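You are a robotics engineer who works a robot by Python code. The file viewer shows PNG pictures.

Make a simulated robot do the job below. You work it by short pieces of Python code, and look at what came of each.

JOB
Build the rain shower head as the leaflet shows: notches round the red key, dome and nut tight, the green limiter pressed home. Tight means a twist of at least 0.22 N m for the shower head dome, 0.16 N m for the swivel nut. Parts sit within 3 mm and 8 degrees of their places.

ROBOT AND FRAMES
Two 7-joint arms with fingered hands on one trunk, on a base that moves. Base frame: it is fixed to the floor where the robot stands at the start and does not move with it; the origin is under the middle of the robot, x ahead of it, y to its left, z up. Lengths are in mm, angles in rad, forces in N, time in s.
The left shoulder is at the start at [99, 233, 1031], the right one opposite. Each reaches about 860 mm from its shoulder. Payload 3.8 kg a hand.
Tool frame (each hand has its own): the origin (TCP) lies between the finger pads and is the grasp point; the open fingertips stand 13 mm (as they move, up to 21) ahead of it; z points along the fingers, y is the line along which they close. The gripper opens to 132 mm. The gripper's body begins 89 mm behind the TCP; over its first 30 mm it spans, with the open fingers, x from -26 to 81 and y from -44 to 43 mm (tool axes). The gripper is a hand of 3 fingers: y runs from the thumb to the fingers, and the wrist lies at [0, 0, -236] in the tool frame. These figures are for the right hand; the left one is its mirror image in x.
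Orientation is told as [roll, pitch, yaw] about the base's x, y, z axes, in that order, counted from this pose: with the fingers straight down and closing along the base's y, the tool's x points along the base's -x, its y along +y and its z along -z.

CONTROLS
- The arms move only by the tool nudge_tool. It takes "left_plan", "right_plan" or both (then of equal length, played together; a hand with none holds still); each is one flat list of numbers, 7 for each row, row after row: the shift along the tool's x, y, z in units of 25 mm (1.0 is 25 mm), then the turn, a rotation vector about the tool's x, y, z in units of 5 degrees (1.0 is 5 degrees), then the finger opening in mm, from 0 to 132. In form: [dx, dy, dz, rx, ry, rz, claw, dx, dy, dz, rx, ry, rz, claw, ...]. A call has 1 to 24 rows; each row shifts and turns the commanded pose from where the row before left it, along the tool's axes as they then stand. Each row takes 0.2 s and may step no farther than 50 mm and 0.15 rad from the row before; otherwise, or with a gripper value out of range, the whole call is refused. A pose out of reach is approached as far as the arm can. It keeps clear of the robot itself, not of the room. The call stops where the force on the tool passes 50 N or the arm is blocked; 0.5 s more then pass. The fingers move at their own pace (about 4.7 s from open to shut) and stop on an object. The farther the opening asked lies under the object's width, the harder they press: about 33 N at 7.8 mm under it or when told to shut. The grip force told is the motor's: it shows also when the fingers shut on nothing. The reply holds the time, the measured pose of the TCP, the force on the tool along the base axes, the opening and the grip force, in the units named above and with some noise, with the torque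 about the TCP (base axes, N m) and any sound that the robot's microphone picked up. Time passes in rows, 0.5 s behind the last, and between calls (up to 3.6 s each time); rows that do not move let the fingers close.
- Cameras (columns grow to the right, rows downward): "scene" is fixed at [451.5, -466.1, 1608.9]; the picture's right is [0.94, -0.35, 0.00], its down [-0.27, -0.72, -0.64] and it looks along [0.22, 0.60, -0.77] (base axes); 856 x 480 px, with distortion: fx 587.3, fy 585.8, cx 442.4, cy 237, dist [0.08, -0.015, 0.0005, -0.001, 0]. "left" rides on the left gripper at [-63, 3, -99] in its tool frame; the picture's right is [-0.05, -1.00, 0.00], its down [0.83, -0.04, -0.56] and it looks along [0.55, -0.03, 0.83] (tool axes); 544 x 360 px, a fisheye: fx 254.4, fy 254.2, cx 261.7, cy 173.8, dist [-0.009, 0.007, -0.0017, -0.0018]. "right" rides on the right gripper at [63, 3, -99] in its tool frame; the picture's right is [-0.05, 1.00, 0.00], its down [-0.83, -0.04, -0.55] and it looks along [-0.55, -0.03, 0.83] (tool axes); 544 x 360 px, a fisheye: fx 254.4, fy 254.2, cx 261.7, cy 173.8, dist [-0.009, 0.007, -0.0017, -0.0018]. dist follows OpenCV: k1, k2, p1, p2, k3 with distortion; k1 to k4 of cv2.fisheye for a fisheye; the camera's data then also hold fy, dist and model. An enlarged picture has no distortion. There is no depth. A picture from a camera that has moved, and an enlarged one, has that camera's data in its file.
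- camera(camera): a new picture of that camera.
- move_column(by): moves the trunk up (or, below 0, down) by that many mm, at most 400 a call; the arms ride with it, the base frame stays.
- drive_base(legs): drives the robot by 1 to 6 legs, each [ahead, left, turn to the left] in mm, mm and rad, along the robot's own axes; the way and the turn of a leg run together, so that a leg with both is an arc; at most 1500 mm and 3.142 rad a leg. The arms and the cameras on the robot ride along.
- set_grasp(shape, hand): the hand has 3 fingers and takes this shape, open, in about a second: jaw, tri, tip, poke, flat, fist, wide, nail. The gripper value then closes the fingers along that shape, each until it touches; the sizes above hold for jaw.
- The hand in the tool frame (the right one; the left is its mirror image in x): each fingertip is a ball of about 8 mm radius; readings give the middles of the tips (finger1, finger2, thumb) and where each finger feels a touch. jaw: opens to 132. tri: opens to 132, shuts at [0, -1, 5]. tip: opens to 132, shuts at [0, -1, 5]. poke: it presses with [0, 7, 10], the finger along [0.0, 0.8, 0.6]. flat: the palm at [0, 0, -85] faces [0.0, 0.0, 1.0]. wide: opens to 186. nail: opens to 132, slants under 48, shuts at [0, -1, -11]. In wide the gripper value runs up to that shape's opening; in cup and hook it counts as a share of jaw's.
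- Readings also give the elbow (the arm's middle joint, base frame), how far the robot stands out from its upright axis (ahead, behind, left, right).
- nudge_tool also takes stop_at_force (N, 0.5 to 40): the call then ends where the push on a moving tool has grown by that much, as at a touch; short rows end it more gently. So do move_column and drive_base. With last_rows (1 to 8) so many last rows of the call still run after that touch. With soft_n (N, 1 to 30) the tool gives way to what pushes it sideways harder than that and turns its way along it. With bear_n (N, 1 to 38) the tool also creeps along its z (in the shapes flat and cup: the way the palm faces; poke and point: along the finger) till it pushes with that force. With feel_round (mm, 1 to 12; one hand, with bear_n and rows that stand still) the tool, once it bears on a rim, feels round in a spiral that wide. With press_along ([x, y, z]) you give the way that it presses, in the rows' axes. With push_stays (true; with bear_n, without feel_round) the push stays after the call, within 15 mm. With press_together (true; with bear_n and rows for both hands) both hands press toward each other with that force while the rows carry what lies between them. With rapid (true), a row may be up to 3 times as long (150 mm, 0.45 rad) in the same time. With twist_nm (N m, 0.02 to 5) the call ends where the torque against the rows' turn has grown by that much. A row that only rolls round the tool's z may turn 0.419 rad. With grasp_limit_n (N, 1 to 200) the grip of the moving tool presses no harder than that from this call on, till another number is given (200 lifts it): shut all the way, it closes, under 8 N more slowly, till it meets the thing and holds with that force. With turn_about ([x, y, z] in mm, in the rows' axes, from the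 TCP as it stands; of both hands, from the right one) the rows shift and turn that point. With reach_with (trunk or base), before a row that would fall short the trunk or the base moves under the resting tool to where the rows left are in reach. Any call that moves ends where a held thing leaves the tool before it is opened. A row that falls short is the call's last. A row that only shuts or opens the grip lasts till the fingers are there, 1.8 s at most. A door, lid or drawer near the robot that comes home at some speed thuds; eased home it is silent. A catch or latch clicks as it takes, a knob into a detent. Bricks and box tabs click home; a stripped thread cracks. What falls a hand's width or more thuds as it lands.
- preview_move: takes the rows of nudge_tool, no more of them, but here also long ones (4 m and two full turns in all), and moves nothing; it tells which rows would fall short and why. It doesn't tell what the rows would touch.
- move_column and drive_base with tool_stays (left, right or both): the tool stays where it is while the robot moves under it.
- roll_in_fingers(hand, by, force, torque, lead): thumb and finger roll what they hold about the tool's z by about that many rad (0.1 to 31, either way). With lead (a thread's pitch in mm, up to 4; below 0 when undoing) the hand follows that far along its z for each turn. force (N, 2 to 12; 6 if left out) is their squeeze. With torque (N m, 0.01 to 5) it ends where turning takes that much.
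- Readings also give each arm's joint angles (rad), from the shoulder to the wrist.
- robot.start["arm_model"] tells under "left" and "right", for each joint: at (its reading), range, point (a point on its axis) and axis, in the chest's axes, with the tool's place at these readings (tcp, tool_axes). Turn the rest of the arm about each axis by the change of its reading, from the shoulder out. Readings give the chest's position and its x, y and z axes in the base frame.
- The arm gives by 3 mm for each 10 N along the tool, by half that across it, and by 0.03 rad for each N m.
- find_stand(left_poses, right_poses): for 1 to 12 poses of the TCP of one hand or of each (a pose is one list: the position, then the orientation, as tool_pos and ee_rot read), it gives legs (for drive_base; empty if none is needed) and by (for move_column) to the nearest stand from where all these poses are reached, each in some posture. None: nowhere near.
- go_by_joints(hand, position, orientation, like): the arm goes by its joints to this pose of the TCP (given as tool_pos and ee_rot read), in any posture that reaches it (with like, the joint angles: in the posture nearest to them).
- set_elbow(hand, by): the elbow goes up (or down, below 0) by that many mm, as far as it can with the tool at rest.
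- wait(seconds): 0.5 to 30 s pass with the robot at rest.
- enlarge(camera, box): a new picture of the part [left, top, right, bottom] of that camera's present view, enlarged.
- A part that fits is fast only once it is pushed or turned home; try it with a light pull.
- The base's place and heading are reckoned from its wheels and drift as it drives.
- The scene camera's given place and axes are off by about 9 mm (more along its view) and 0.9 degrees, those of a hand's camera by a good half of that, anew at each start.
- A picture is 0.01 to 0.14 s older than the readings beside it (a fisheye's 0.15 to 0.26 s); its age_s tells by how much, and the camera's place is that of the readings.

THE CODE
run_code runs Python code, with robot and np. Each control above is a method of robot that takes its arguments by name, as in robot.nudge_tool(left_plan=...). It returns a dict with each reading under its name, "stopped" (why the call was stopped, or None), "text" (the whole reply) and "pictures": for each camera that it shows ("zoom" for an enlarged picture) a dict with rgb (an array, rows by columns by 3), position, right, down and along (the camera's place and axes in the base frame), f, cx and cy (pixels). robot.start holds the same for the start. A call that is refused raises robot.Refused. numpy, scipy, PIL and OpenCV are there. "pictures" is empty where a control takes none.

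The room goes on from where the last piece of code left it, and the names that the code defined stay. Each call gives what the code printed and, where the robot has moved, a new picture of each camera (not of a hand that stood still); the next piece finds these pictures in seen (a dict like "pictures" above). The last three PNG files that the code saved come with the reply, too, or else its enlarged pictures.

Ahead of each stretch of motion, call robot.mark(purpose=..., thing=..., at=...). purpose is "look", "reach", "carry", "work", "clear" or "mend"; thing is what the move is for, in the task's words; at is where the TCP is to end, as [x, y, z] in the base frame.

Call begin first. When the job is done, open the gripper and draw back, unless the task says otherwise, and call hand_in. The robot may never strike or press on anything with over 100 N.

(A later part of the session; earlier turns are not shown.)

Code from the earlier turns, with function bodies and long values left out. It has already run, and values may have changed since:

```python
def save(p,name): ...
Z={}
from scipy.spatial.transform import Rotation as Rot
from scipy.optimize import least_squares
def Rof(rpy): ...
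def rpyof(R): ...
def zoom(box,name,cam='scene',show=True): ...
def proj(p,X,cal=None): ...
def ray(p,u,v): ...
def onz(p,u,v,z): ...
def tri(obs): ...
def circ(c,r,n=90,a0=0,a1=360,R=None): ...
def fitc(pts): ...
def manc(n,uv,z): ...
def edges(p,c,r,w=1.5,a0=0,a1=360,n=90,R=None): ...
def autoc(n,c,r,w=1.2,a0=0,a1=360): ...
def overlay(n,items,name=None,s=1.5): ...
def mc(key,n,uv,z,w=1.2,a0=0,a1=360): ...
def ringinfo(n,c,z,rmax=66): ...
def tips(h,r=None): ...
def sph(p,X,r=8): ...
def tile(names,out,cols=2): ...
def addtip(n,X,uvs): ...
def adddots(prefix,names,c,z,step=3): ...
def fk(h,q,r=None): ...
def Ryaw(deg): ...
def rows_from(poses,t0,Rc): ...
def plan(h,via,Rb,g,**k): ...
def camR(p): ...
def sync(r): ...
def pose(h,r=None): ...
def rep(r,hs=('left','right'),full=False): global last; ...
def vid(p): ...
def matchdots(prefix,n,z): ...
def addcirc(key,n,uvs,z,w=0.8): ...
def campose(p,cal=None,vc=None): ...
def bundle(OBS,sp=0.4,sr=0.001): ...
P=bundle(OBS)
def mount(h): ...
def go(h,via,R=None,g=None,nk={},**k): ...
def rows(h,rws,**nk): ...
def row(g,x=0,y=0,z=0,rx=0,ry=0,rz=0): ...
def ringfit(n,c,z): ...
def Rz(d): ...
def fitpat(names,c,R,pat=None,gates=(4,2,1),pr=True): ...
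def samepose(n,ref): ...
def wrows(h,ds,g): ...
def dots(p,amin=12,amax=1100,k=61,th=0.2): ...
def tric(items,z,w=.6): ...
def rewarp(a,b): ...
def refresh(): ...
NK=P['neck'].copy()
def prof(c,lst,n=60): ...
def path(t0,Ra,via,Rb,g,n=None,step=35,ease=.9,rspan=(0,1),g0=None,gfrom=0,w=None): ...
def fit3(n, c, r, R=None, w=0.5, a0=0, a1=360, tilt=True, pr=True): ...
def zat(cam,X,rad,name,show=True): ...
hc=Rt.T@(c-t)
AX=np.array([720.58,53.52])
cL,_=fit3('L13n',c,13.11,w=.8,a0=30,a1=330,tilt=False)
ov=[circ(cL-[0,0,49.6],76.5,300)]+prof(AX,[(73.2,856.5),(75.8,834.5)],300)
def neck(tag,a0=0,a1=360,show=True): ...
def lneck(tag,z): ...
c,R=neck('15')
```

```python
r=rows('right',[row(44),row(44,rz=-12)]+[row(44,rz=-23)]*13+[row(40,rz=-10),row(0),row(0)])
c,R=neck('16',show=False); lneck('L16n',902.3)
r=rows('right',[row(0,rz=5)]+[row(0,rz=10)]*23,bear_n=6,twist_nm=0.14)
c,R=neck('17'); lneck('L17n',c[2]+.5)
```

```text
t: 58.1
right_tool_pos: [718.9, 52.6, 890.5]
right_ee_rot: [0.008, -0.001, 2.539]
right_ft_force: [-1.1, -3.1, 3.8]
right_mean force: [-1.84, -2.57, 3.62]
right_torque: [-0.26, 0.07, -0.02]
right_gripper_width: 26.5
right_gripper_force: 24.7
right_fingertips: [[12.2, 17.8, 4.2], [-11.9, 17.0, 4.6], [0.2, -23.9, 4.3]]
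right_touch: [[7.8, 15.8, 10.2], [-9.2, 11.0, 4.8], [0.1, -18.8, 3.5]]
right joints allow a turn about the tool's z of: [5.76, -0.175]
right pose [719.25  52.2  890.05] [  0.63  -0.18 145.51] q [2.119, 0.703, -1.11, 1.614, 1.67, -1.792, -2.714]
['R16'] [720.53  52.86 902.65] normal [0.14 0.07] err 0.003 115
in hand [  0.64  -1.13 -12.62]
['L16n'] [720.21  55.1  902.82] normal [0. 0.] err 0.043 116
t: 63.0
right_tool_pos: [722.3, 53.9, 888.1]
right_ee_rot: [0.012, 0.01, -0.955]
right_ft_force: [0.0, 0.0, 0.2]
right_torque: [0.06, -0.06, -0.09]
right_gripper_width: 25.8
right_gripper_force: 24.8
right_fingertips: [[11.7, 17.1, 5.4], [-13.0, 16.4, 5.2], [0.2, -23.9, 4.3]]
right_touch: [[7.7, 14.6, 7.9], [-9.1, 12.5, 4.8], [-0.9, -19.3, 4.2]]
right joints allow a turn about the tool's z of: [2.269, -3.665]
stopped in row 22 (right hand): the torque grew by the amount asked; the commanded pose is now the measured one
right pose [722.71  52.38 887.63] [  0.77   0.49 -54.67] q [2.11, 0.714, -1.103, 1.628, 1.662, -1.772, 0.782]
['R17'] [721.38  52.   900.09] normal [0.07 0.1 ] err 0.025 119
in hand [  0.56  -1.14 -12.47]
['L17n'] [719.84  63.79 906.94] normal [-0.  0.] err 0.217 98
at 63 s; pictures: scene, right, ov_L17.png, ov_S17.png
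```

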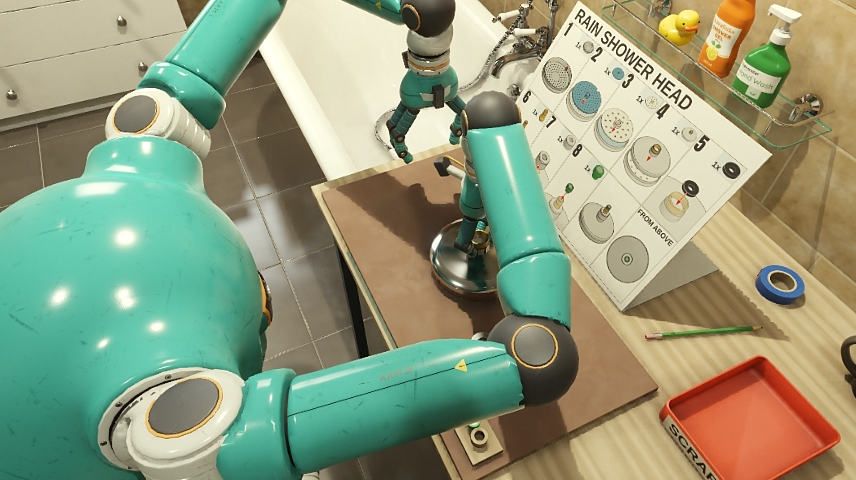

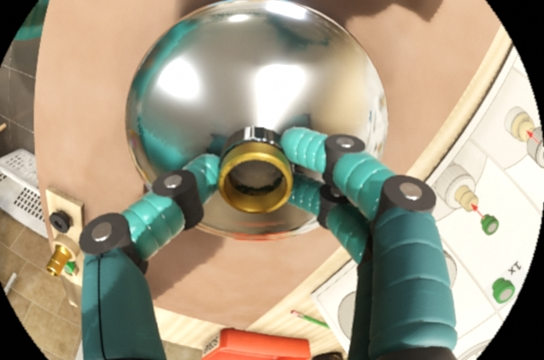

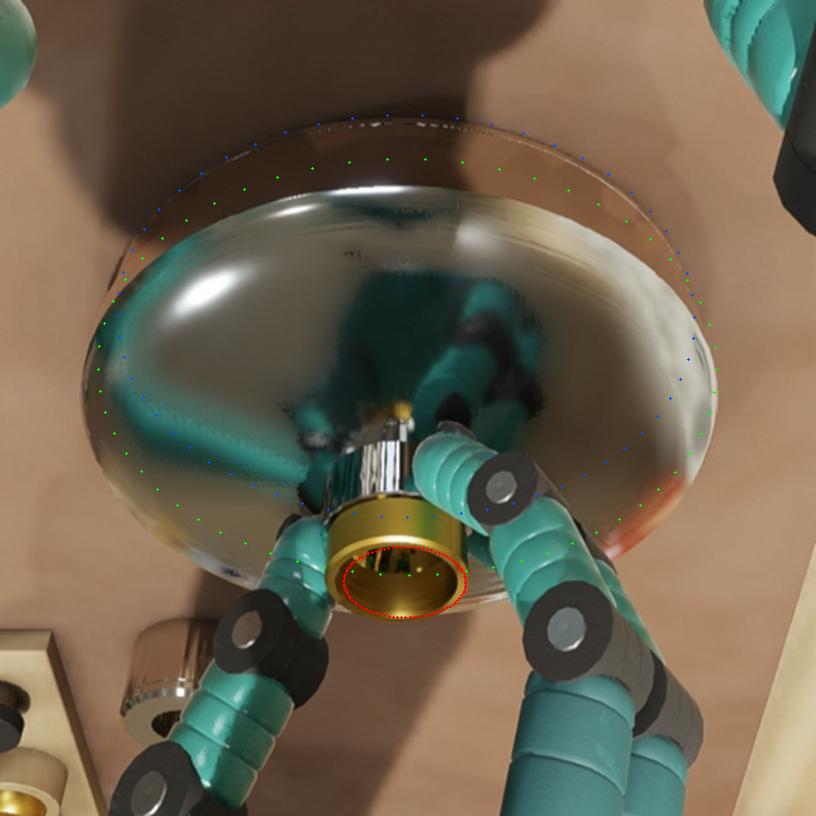

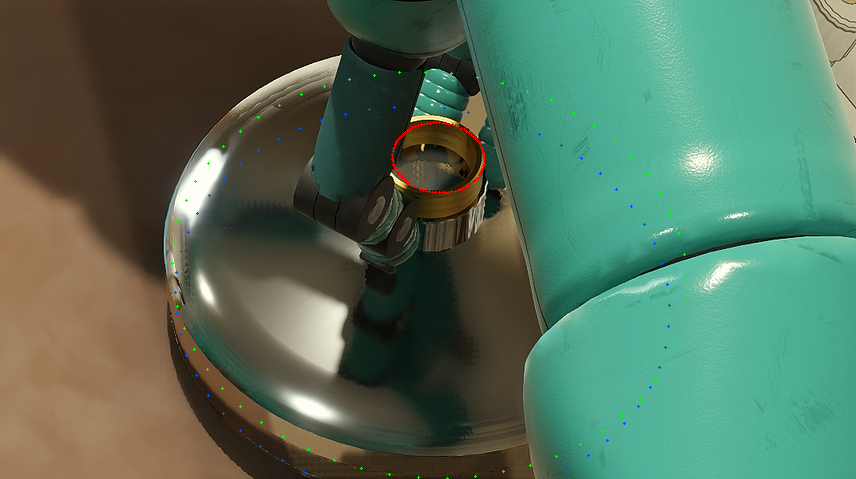

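```python
r=rows('right',[row(0)]*2+[row(0,rz=1.5)]*16,bear_n=10,twist_nm=0.40)
c,R=neck('18',show=False)
```

```text
t: 66.8
right_tool_pos: [721.4, 54.8, 889.7]
right_ee_rot: [0.025, 0.011, -1.105]
right_ft_force: [0.2, -0.1, 0.4]
right_torque: [0.09, -0.02, 0.17]
right_gripper_width: 25.3
right_gripper_force: 25.3
right_fingertips: [[12.1, 16.4, 5.9], [-13.0, 16.4, 5.2], [0.0, -24.9, 3.7]]
right_touch: [[7.8, 13.1, 8.7], [-8.5, 12.6, 5.3], [0.5, -18.4, 4.1]]
right joints allow a turn about the tool's z of: [2.094, -3.84]
stopped in row 9 (right hand): the torque grew by the amount asked; the commanded pose is now the measured one
right pose [720.17  53.39 889.52] [  1.44   0.59 -63.42] q [2.107, 0.717, -1.1, 1.642, 1.653, -1.766, 0.937]
['R18'] [718.6   53.21 901.79] normal [-0.17  0.13] err 0.022 119
in hand [  0.66  -1.17 -12.3 ]
at 67 s; pictures: scene, right, 191_zoom.png, 192_zoom.png, 193_zoom.png
```

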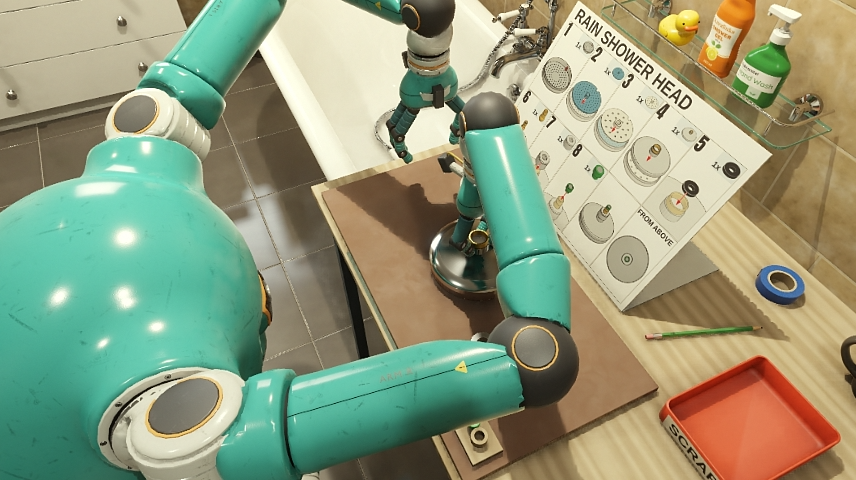

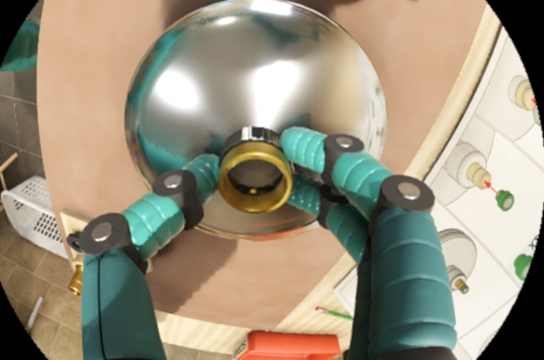

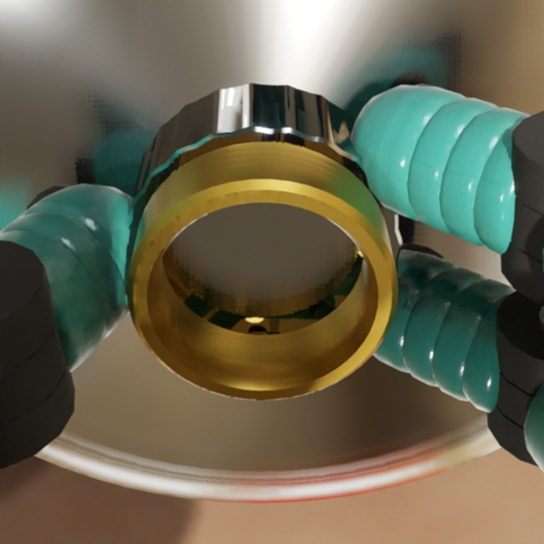

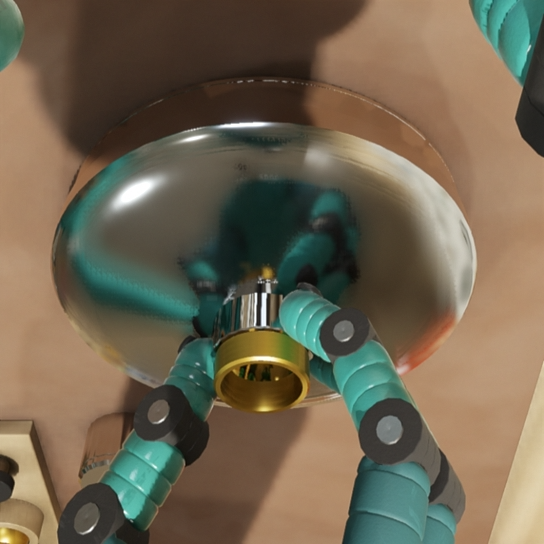

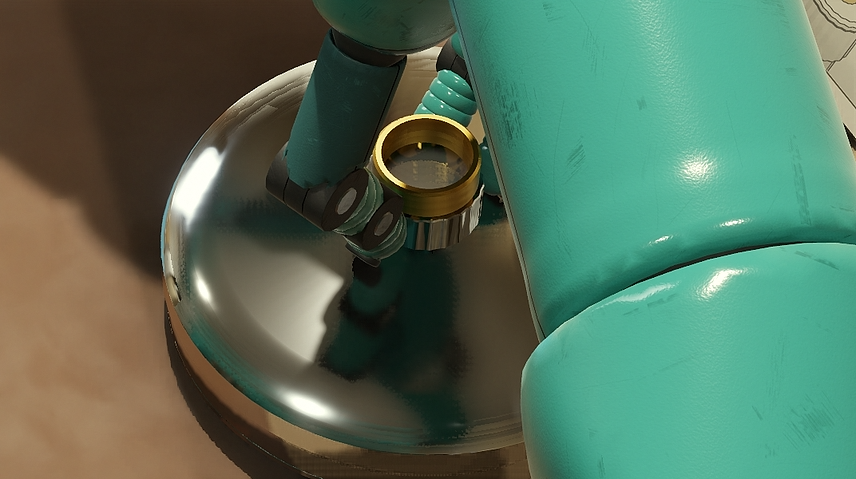

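```python
WA=P['washer'].copy(); print(autoc('c0',WA,11.85,.8),autoc('c0',WA,4.95,.6))
robot.mark(purpose='clear',thing='shower head dome',at=[720.5,53.5,925])
r=rows('right',[row(42)])
t,Rt=pose('right'); Rg=Ryaw(-38); tg=np.r_[WA[:2],874]-Rg@[0,1.0,0]
robot.mark(purpose='reach',thing='black washer',at=[float(tg[0]),float(tg[1]),858])
r=go('right',[t+[0,0,70],tg+[0,0,65],tg],Rg,38,step=34,rspan=(.15,.9))
zat('right',WA,28,'R19'); c,rr,e=autoc('R19',WA,11.85,1.5); print(c,2*rr,e); print(autoc('R19',c,4.95,.8))
zat('scene',np.r_[AX,901],28,'S19n'); zat('left',np.r_[AX,901],28,'L19n')
```

```text
(array([ 598.1 , -111.82,  855.72]), np.float64(11.85773498950854), np.float64(0.06491983884609454)) (array([ 598.06, -111.93,  855.72]), np.float64(4.9651083522577935), np.float64(0.00465036534046348))
t: 68.1
right_tool_pos: [721.7, 54.7, 889.2]
right_ee_rot: [0.02, 0.011, -1.112]
right_ft_force: [-0.7, -0.5, 0.3]
right_mean force: [0.08, -0.05, 0.47]
right_torque: [0.0, -0.01, 0.0]
right_gripper_width: 43.6
right_gripper_force: 0.0
right_fingertips: [[12.0, 28.8, 4.2], [-11.4, 29.4, 4.7], [-0.1, -31.2, 3.5]]
right joints allow a turn about the tool's z of: [2.094, -3.84]
right pose [723.1   52.85 888.06] [  1.2    0.48 -63.76] q [2.107, 0.716, -1.101, 1.639, 1.653, -1.768, 0.944]
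t: 71.0
right_tool_pos: [594.5, -111.5, 874.6]
right_ee_rot: [0.0, 0.007, -0.66]
right_ft_force: [0.5, -0.5, 0.3]
right_torque: [0.01, 0.02, -0.02]
right_gripper_width: 37.2
right_gripper_force: 0.1
right_fingertips: [[11.4, 27.4, 4.7], [-12.1, 27.1, 5.3], [0.0, -28.3, 4.8]]
right joints allow a turn about the tool's z of: [2.443, -3.665]
right pose [ 596.54 -112.95  875.04] [ -0.04   0.26 -37.81] q [1.99, 1.333, -1.056, 2.353, 1.862, -1.646, 0.595]
[ 599.39 -112.19  855.72] 22.83013978233025 0.46154425860265036
(array([ 599.33, -111.58,  855.72]), np.float64(4.784221852916051), np.float64(0.2612638000550356))
at 71 s; pictures: scene, right, R19.png, S19n.png, L19n.png
```

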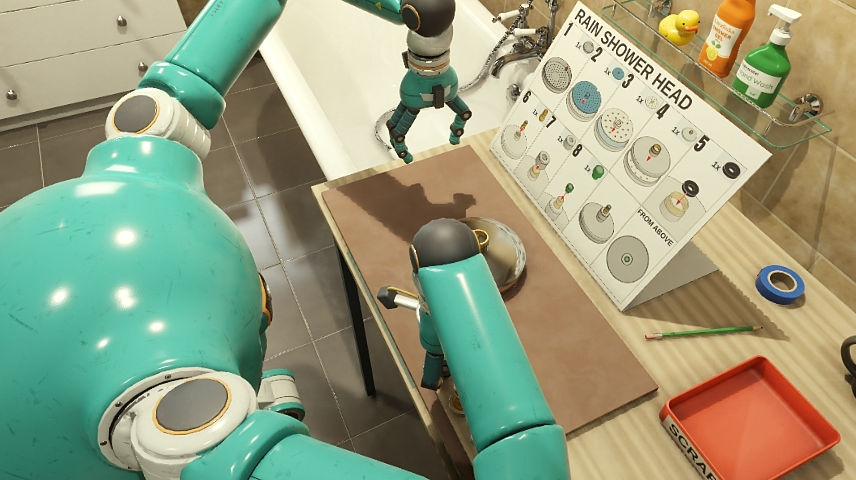

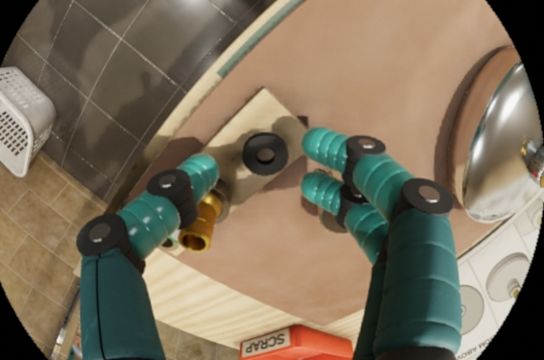

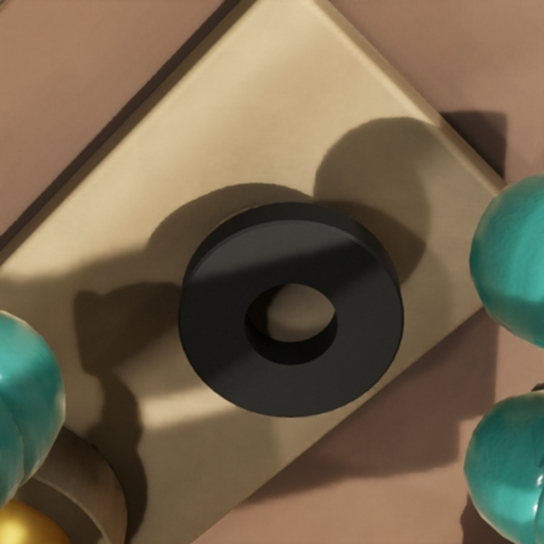

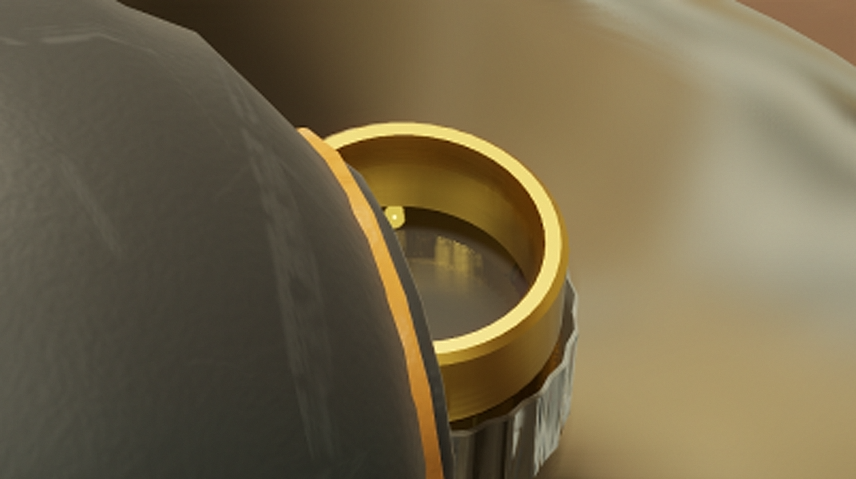

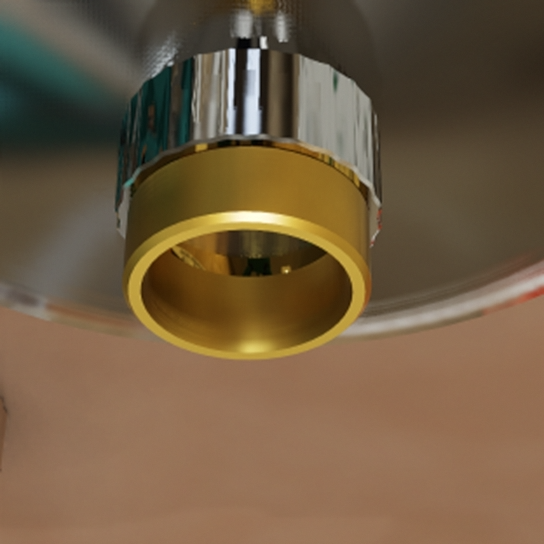

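```python
NK2=tric([('S19n',[(410,134),(545,245),(450,339),(500,165),(350,145)]),('L19n',[(141,293),(352,293),(247,231),(247,353)])],901,w=.5)
def bright(n,g=.55):
    p=dict(Z[n]); p['rgb']=(255*(p['rgb']/255.)**g).astype('uint8'); Z[n+'b']=p; return n+'b'
n=bright('R19')
c,rr=manc(n,[(179,315),(403,315),(291,416),(205,380),(380,378)],855.7); print(c,2*rr)
c,rr,e=autoc(n,c,rr,.5,-38-85,-38+85); print(c,2*rr,e)
c2,r2=manc(n,[(245,324),(337,324),(291,283),(291,365)],855.7); print(c2,2*r2)
overlay(n,[circ(c,rr),circ(c-[0,0,5],rr),circ(c,r2),circ(c-[0,0,5],r2)],s=2)
n0=bright('c0'); overlay(n0,[circ(WA+[0,.5,0],11.85),circ(WA+[0,.5,-5],11.85),circ(WA+[0,.5,-5],4.96)],s=1.3)
t,Rt=pose('right'); print('in hand',Rt.T@(c-t))
```

```text
S19n [718.63  53.85 901.  ] dia 26.37 err 0.03
  L19n [718.73  54.82 901.  ] dia 26.22 err 0.02
tri [718.77  54.15 900.59] [array([-0.1,  0. ]), array([0.1, 0. ])]
[ 601.28 -112.49  855.7 ] 23.923448836781407
[ 601.26 -112.57  855.7 ] 24.126760120281045 0.0022966167999731724
[ 601.42 -112.66  855.7 ] 9.961781070569428
in hand [-3.58  3.2  19.32]
at 71 s; pictures: ov_R19b.png, ov_c0b.png
```

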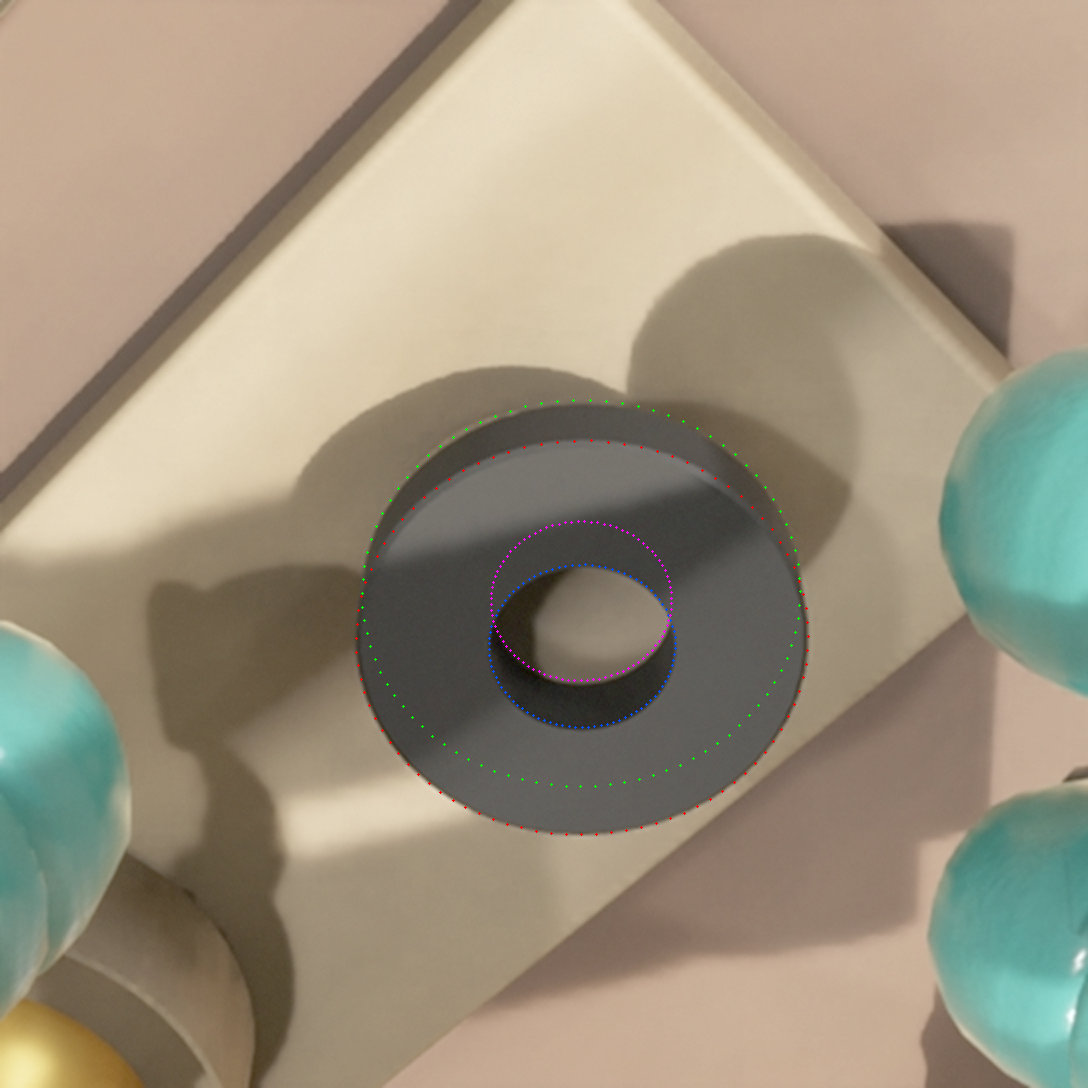

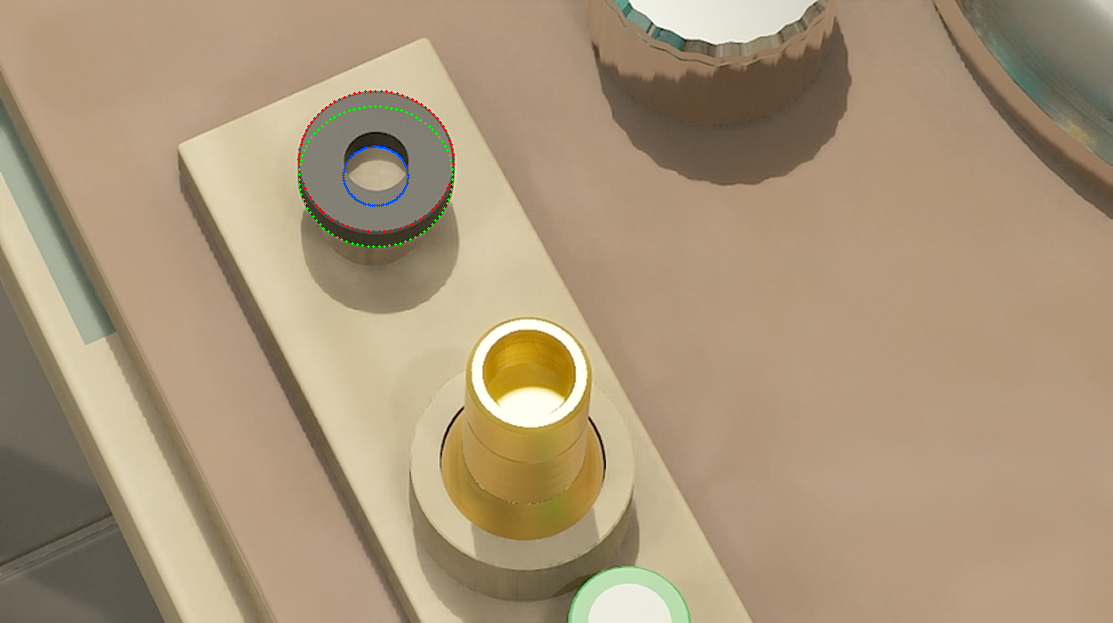

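```python
d=Rt.T@(c-t)-np.array([0,1.3,2.3])
r=rows('right',[row(38,d[0]*.7,d[1]*.7,d[2]*.45),row(34,d[0]*.3,d[1]*.3,d[2]*.4),row(31,0,0,d[2]*.15),row(31)])
def washer(tag,hc0,show=True):
    t,Rt=pose('right'); c=t+Rt@hc0; zat('right',c,28,tag,False); n=bright(tag); y=np.degrees(rpyof(Rt)[2])
    c,rr,e=autoc(n,c,12,2,y-60,y+60); c,R=fit3(n,c,12.03,w=.4,a0=y-88,a1=y+88,tilt=False)
    overlay(n,[circ(c,12.03),circ(c,5),circ(c-[0,0,5],12.03)]+[sph(Z[n],X,7) for X in tips('right')],s=1.6); print('in hand',Rt.T@(c-t)); return Rt.T@(c-t)
hw=washer('R20',np.array([0,1.3,2.3]))
```

```text
t: 72.1
right_tool_pos: [600.0, -111.2, 856.9]
right_ee_rot: [0.001, 0.007, -0.66]
right_ft_force: [-0.4, -0.6, 0.6]
right_torque: [-0.03, -0.01, -0.02]
right_gripper_width: 31.9
right_gripper_force: 0.0
right_fingertips: [[12.5, 23.0, 4.6], [-11.8, 22.4, 4.5], [-0.6, -25.1, 4.0]]
right joints allow a turn about the tool's z of: [2.443, -3.665]
right pose [ 600.43 -112.98  857.44] [ -0.04   0.25 -37.82] q [1.951, 1.328, -1.075, 2.349, 1.81, -1.625, 0.581]
['R20b'] [ 599.04 -112.29  856.2 ] normal [-0. -0.] err 0.020 122
in hand [ 1.51 -0.3   1.24]
at 72 s; pictures: scene, right, ov_R20b.png
```

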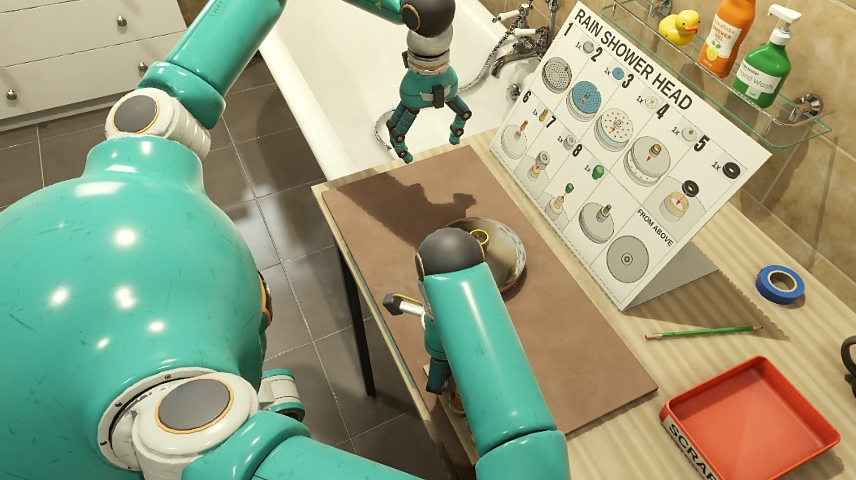

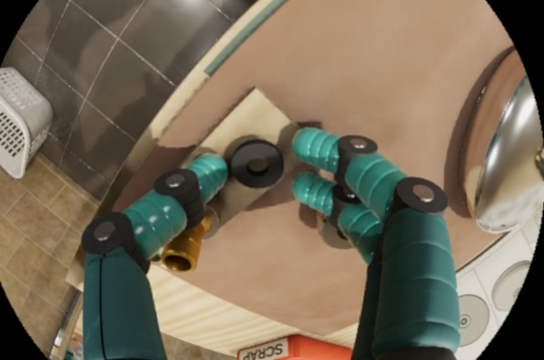

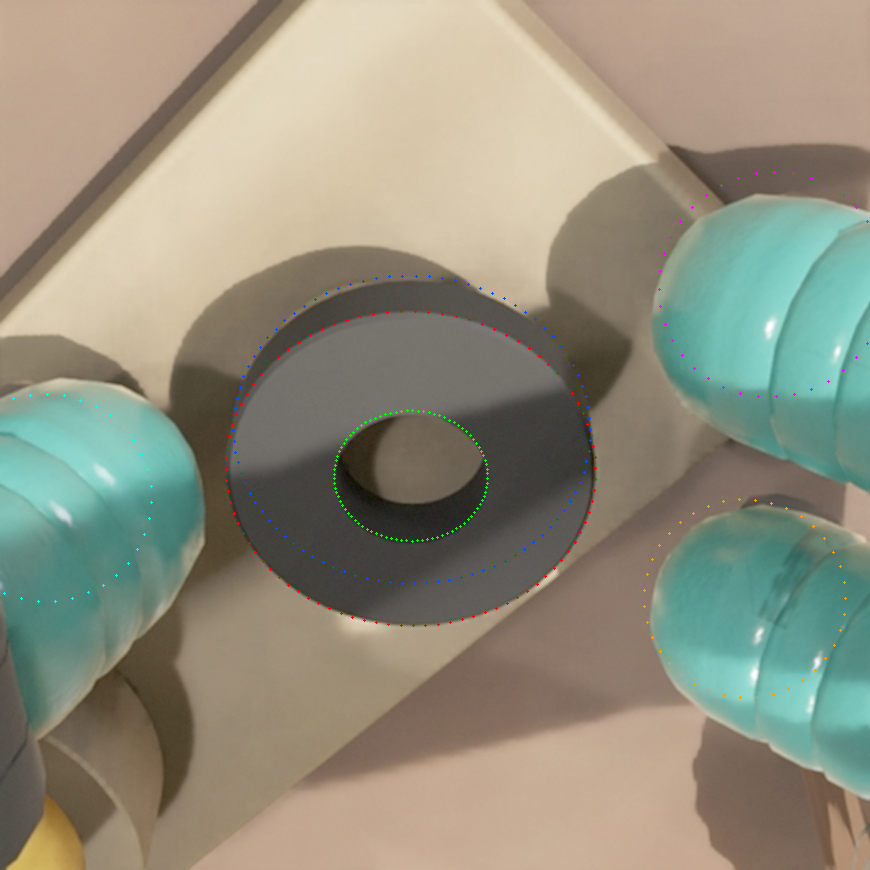

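```python
r=rows('right',[row(28,1.2,-1.5,-.6),row(0),row(0)],grasp_limit_n=6)
hw=washer('R21',np.array([0.3,1.3,2.0]))
```

```text
t: 73.6
right_tool_pos: [598.4, -112.9, 857.6]
right_ee_rot: [0.001, 0.007, -0.66]
right_ft_force: [-0.6, 0.8, 0.0]
right_mean force: [0.04, -0.28, 0.31]
right_torque: [0.02, 0.05, -0.01]
right_gripper_width: 18.0
right_gripper_force: 4.5
right_fingertips: [[11.5, 17.2, 5.1], [-13.1, 16.0, 5.4], [0.2, -16.5, 3.1]]
right_touch: [[8.5, 12.2, 5.0], [-6.7, 10.7, 4.9], [0.8, -9.1, 4.4]]
right joints allow a turn about the tool's z of: [2.443, -3.665]
right pose [ 598.12 -113.54  857.27] [ -0.02   0.22 -37.74] q [1.951, 1.332, -1.075, 2.354, 1.812, -1.625, 0.583]
['R21b'] [ 601.27 -112.43  854.58] normal [-0.  0.] err 0.141 74
in hand [-1.82  2.8   2.68]
at 74 s; pictures: scene, right, ov_R21b.png
```

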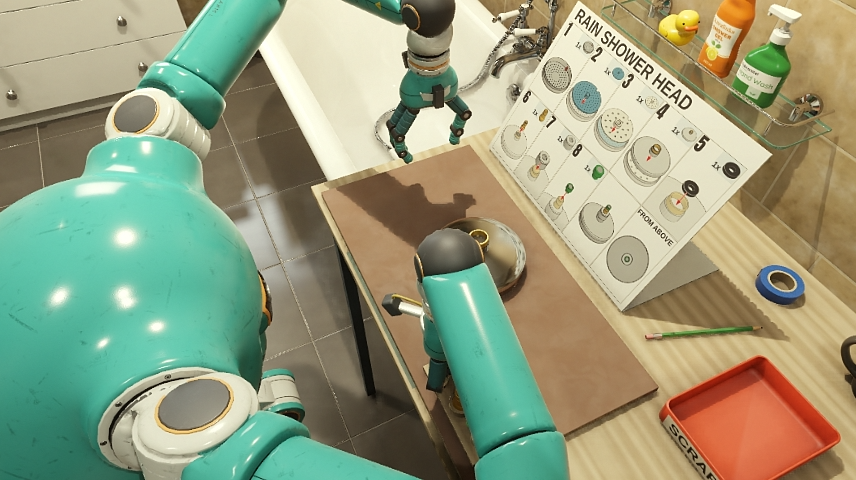

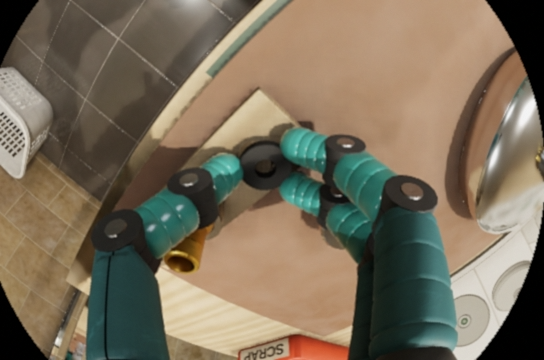

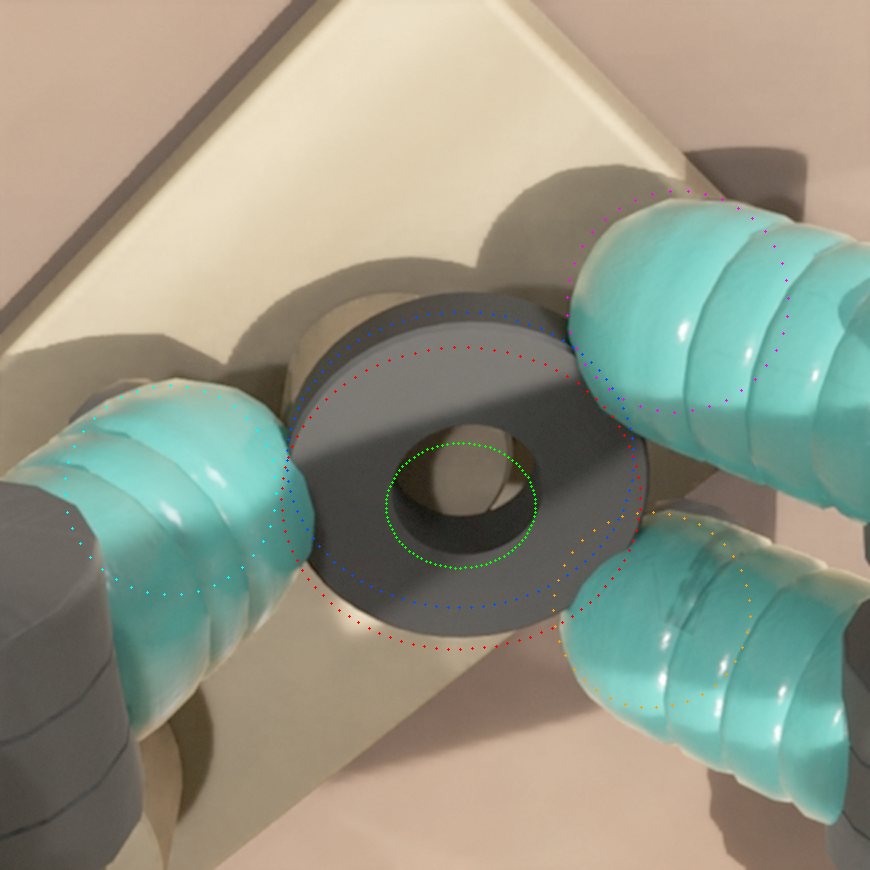

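```python
def fitman(n,groups,c0,R=None,tilt=False,s=1):
    # groups: (radius, depth below top, pixel list)
    o,Rc=campose(Z[n]); R=np.eye(3) if R is None else R; G=[]
    for r_,dz,uv in groups:
        e=(np.array(uv,float)+.5)/s-.5; G.append((r_,dz,np.c_[(e-[Z[n]['cx'],Z[n]['cy']])/Z[n]['f'],np.ones(len(e))]@Rc.T))
    def f(x):
        nn=Rot.from_rotvec([x[3],x[4],0]).as_matrix()@R[:,2]; out=[]
        for r_,dz,D in G:
            cc=c0+x[:3]-dz*nn; X=o+D*((cc-o)@nn/(D@nn))[:,None]; out.append(np.linalg.norm(X-cc,axis=1)-r_)
        return np.r_[np.concatenate(out),x[3:]*(0.01 if tilt else 1e3)]
    q=least_squares(f,np.zeros(5)); R=Rot.from_rotvec([q.x[3],q.x[4],0]).as_matrix()@R
    print(n,c0+q.x[:3],'normal',np.degrees(R[:2,2]),'err %.2f'%abs(q.fun).max()); return c0+q.x[:3],R
t,Rt=pose('right')
c,R=fitman('R21',[(4.98,0,[(391,487),(540,487),(466,424),(466,554)]),(12.03,0,[(649,490),(463,636),(463,321),(330,588),(300,420)])],t.copy(),s=1.6)
hw=Rt.T@(c-t); print(hw)
Rg=Ryaw(-75); tg=np.r_[NK2[:2],0]-Rg@hw; tg[2]=922
robot.mark(purpose='carry',thing='black washer',at=[float(tg[0]),float(tg[1]),913])
ps=path(t,Rt,[t+[0,0,75],tg+[-10,-14,30],tg],Rg,0,step=30,rspan=(.15,.9)); ps.append(ps[-1])
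r=rep(robot.nudge_tool(right_plan=rows_from(ps,t,Rt)),('right',))
def three(tag,X,rad,items=(),g=.7):
    for cam,k in [('right','R'),('left','L'),('scene','S')]:
        zat(cam,X,rad,k+tag,False); overlay(bright(k+tag,g),items,s=1.5 if k!='S' else 1.2)
t,Rt=pose('right'); c=t+Rt@hw
three('22',(c+NK2)/2,30,[circ(c,12.03),circ(c,5),circ(NK2,13.11)])
```

```text
R21 [ 599.5  -110.49  856.56] normal [-0.  0.] err 0.26
[0.78 3.25 0.71]
t: 76.4
right_tool_pos: [718.2, 52.5, 920.9]
right_ee_rot: [-0.002, 0.0, -1.309]
right_ft_force: [0.7, 0.0, 0.2]
right_torque: [-0.03, -0.03, -0.01]
right_gripper_width: 17.6
right_gripper_force: 6.2
right_fingertips: [[11.5, 17.2, 5.1], [-13.1, 16.0, 5.4], [0.2, -16.5, 3.1]]
right_touch: [[8.1, 12.3, 4.9], [-7.8, 10.7, 5.1], [1.0, -9.7, 3.7]]
right joints allow a turn about the tool's z of: [1.92, -4.014]
right pose [717.61  52.45 921.68] [ -0.07   0.11 -74.89] q [2.251, 0.745, -1.213, 1.597, 1.792, -1.731, 1.119]
at 76 s; pictures: scene, right, ov_R22b.png, ov_L22b.png, ov_S22b.png
```

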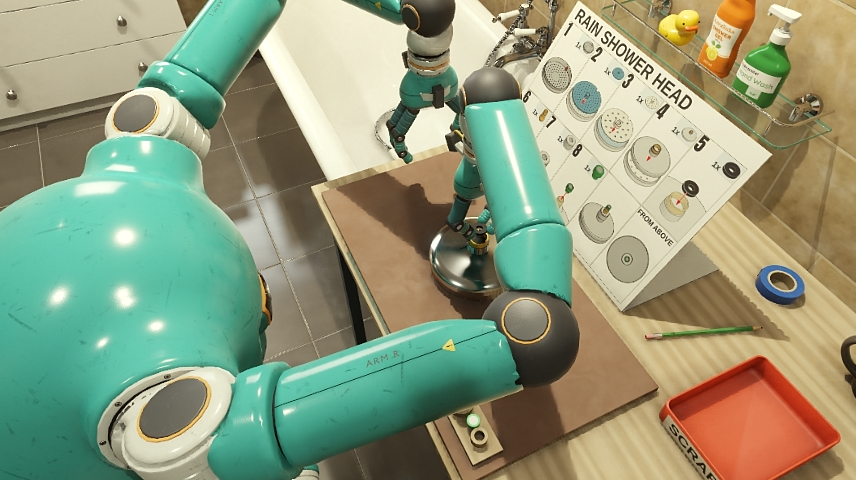

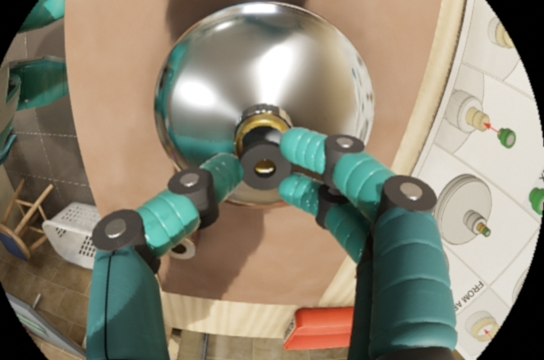

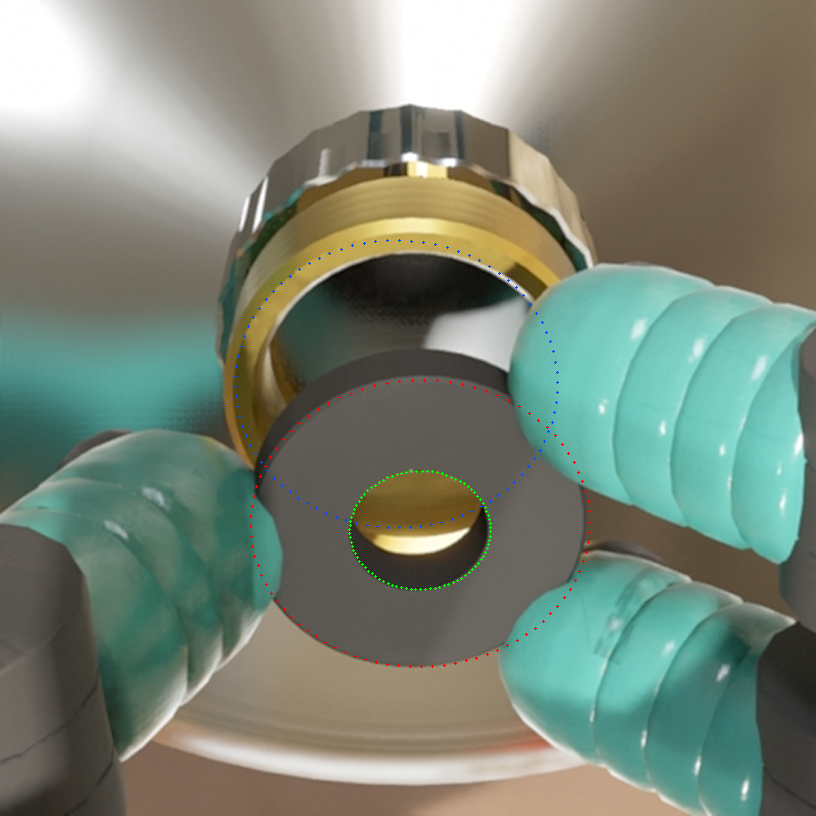

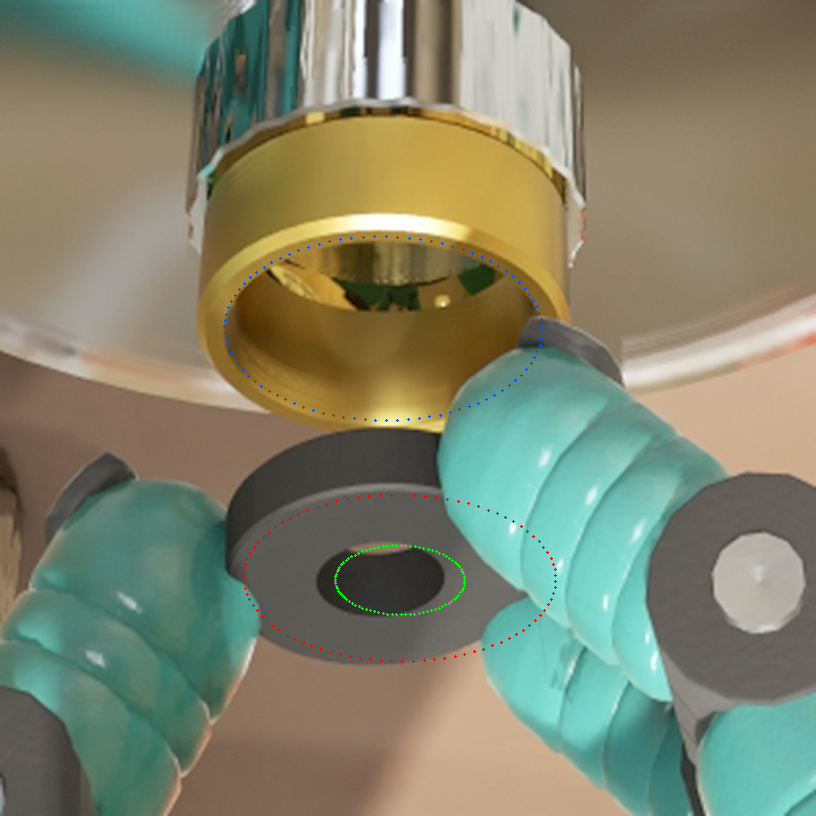

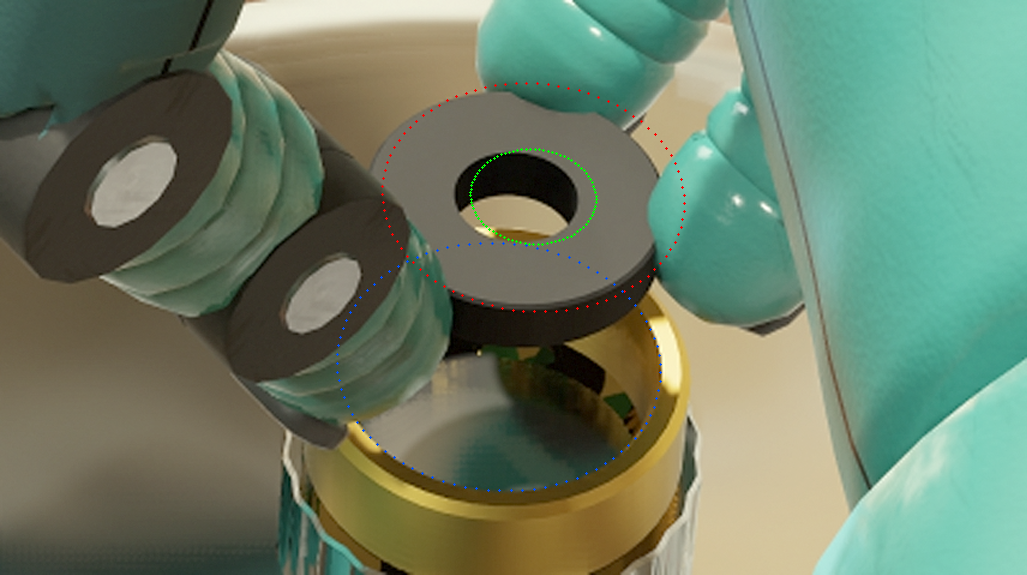

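```python
def us(uv,s): return [tuple((np.array(q,float)+.5)/s-.5) for q in uv]
X=tric([('L22b',us([(317,580),(444,578),(381,542),(381,616)],1.5)),('S22b',us([(455,195),(578,200),(516,152),(516,245)],1.2))],921,w=.4)
t,Rt=pose('right'); print('washer top below TCP',t[2]-X[2]); d=NK2-X; print(d)
r=rows('right',wrows('right',[[d[0],d[1],-2.5],[0,0,-2.5],[0,0,-1.5]]+[[0,0,-1.]]*3,0),stop_at_force=2.5)
t2,_=pose('right'); c=np.r_[NK2[:2],X[2]+t2[2]-t[2]]
three('23',(c+NK2)/2,28,[circ(c,12.03),circ(c,5),circ(NK2,13.11)])
```

```text
L22b [718.94  53.78 921.  ] dia 9.92 err 0.11
  S22b [719.21  54.46 921.  ] dia 9.62 err 0.08
tri [719.01  54.24 921.28] [array([0.7, 0.3]), array([-0.9,  0.4])]
washer top below TCP 0.40811630513690034
[ -0.23  -0.09 -20.68]
t: 77.8
right_tool_pos: [716.7, 52.8, 912.9]
right_ee_rot: [0.0, 0.002, -1.309]
right_ft_force: [-0.2, -0.1, -0.7]
right_torque: [-0.01, 0.01, -0.04]
right_gripper_width: 17.6
right_gripper_force: 5.8
right_fingertips: [[11.5, 17.2, 5.1], [-13.1, 16.0, 5.4], [0.2, -16.5, 3.1]]
right_touch: [[8.3, 11.9, 5.1], [-7.8, 11.5, 4.7], [1.0, -9.7, 4.0]]
right joints allow a turn about the tool's z of: [1.92, -4.014]
right pose [716.14  52.39 913.2 ] [ -0.07   0.09 -74.95] q [2.236, 0.749, -1.216, 1.616, 1.78, -1.719, 1.126]
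at 78 s; pictures: scene, right, ov_R23b.png, ov_L23b.png, ov_S23b.png
```

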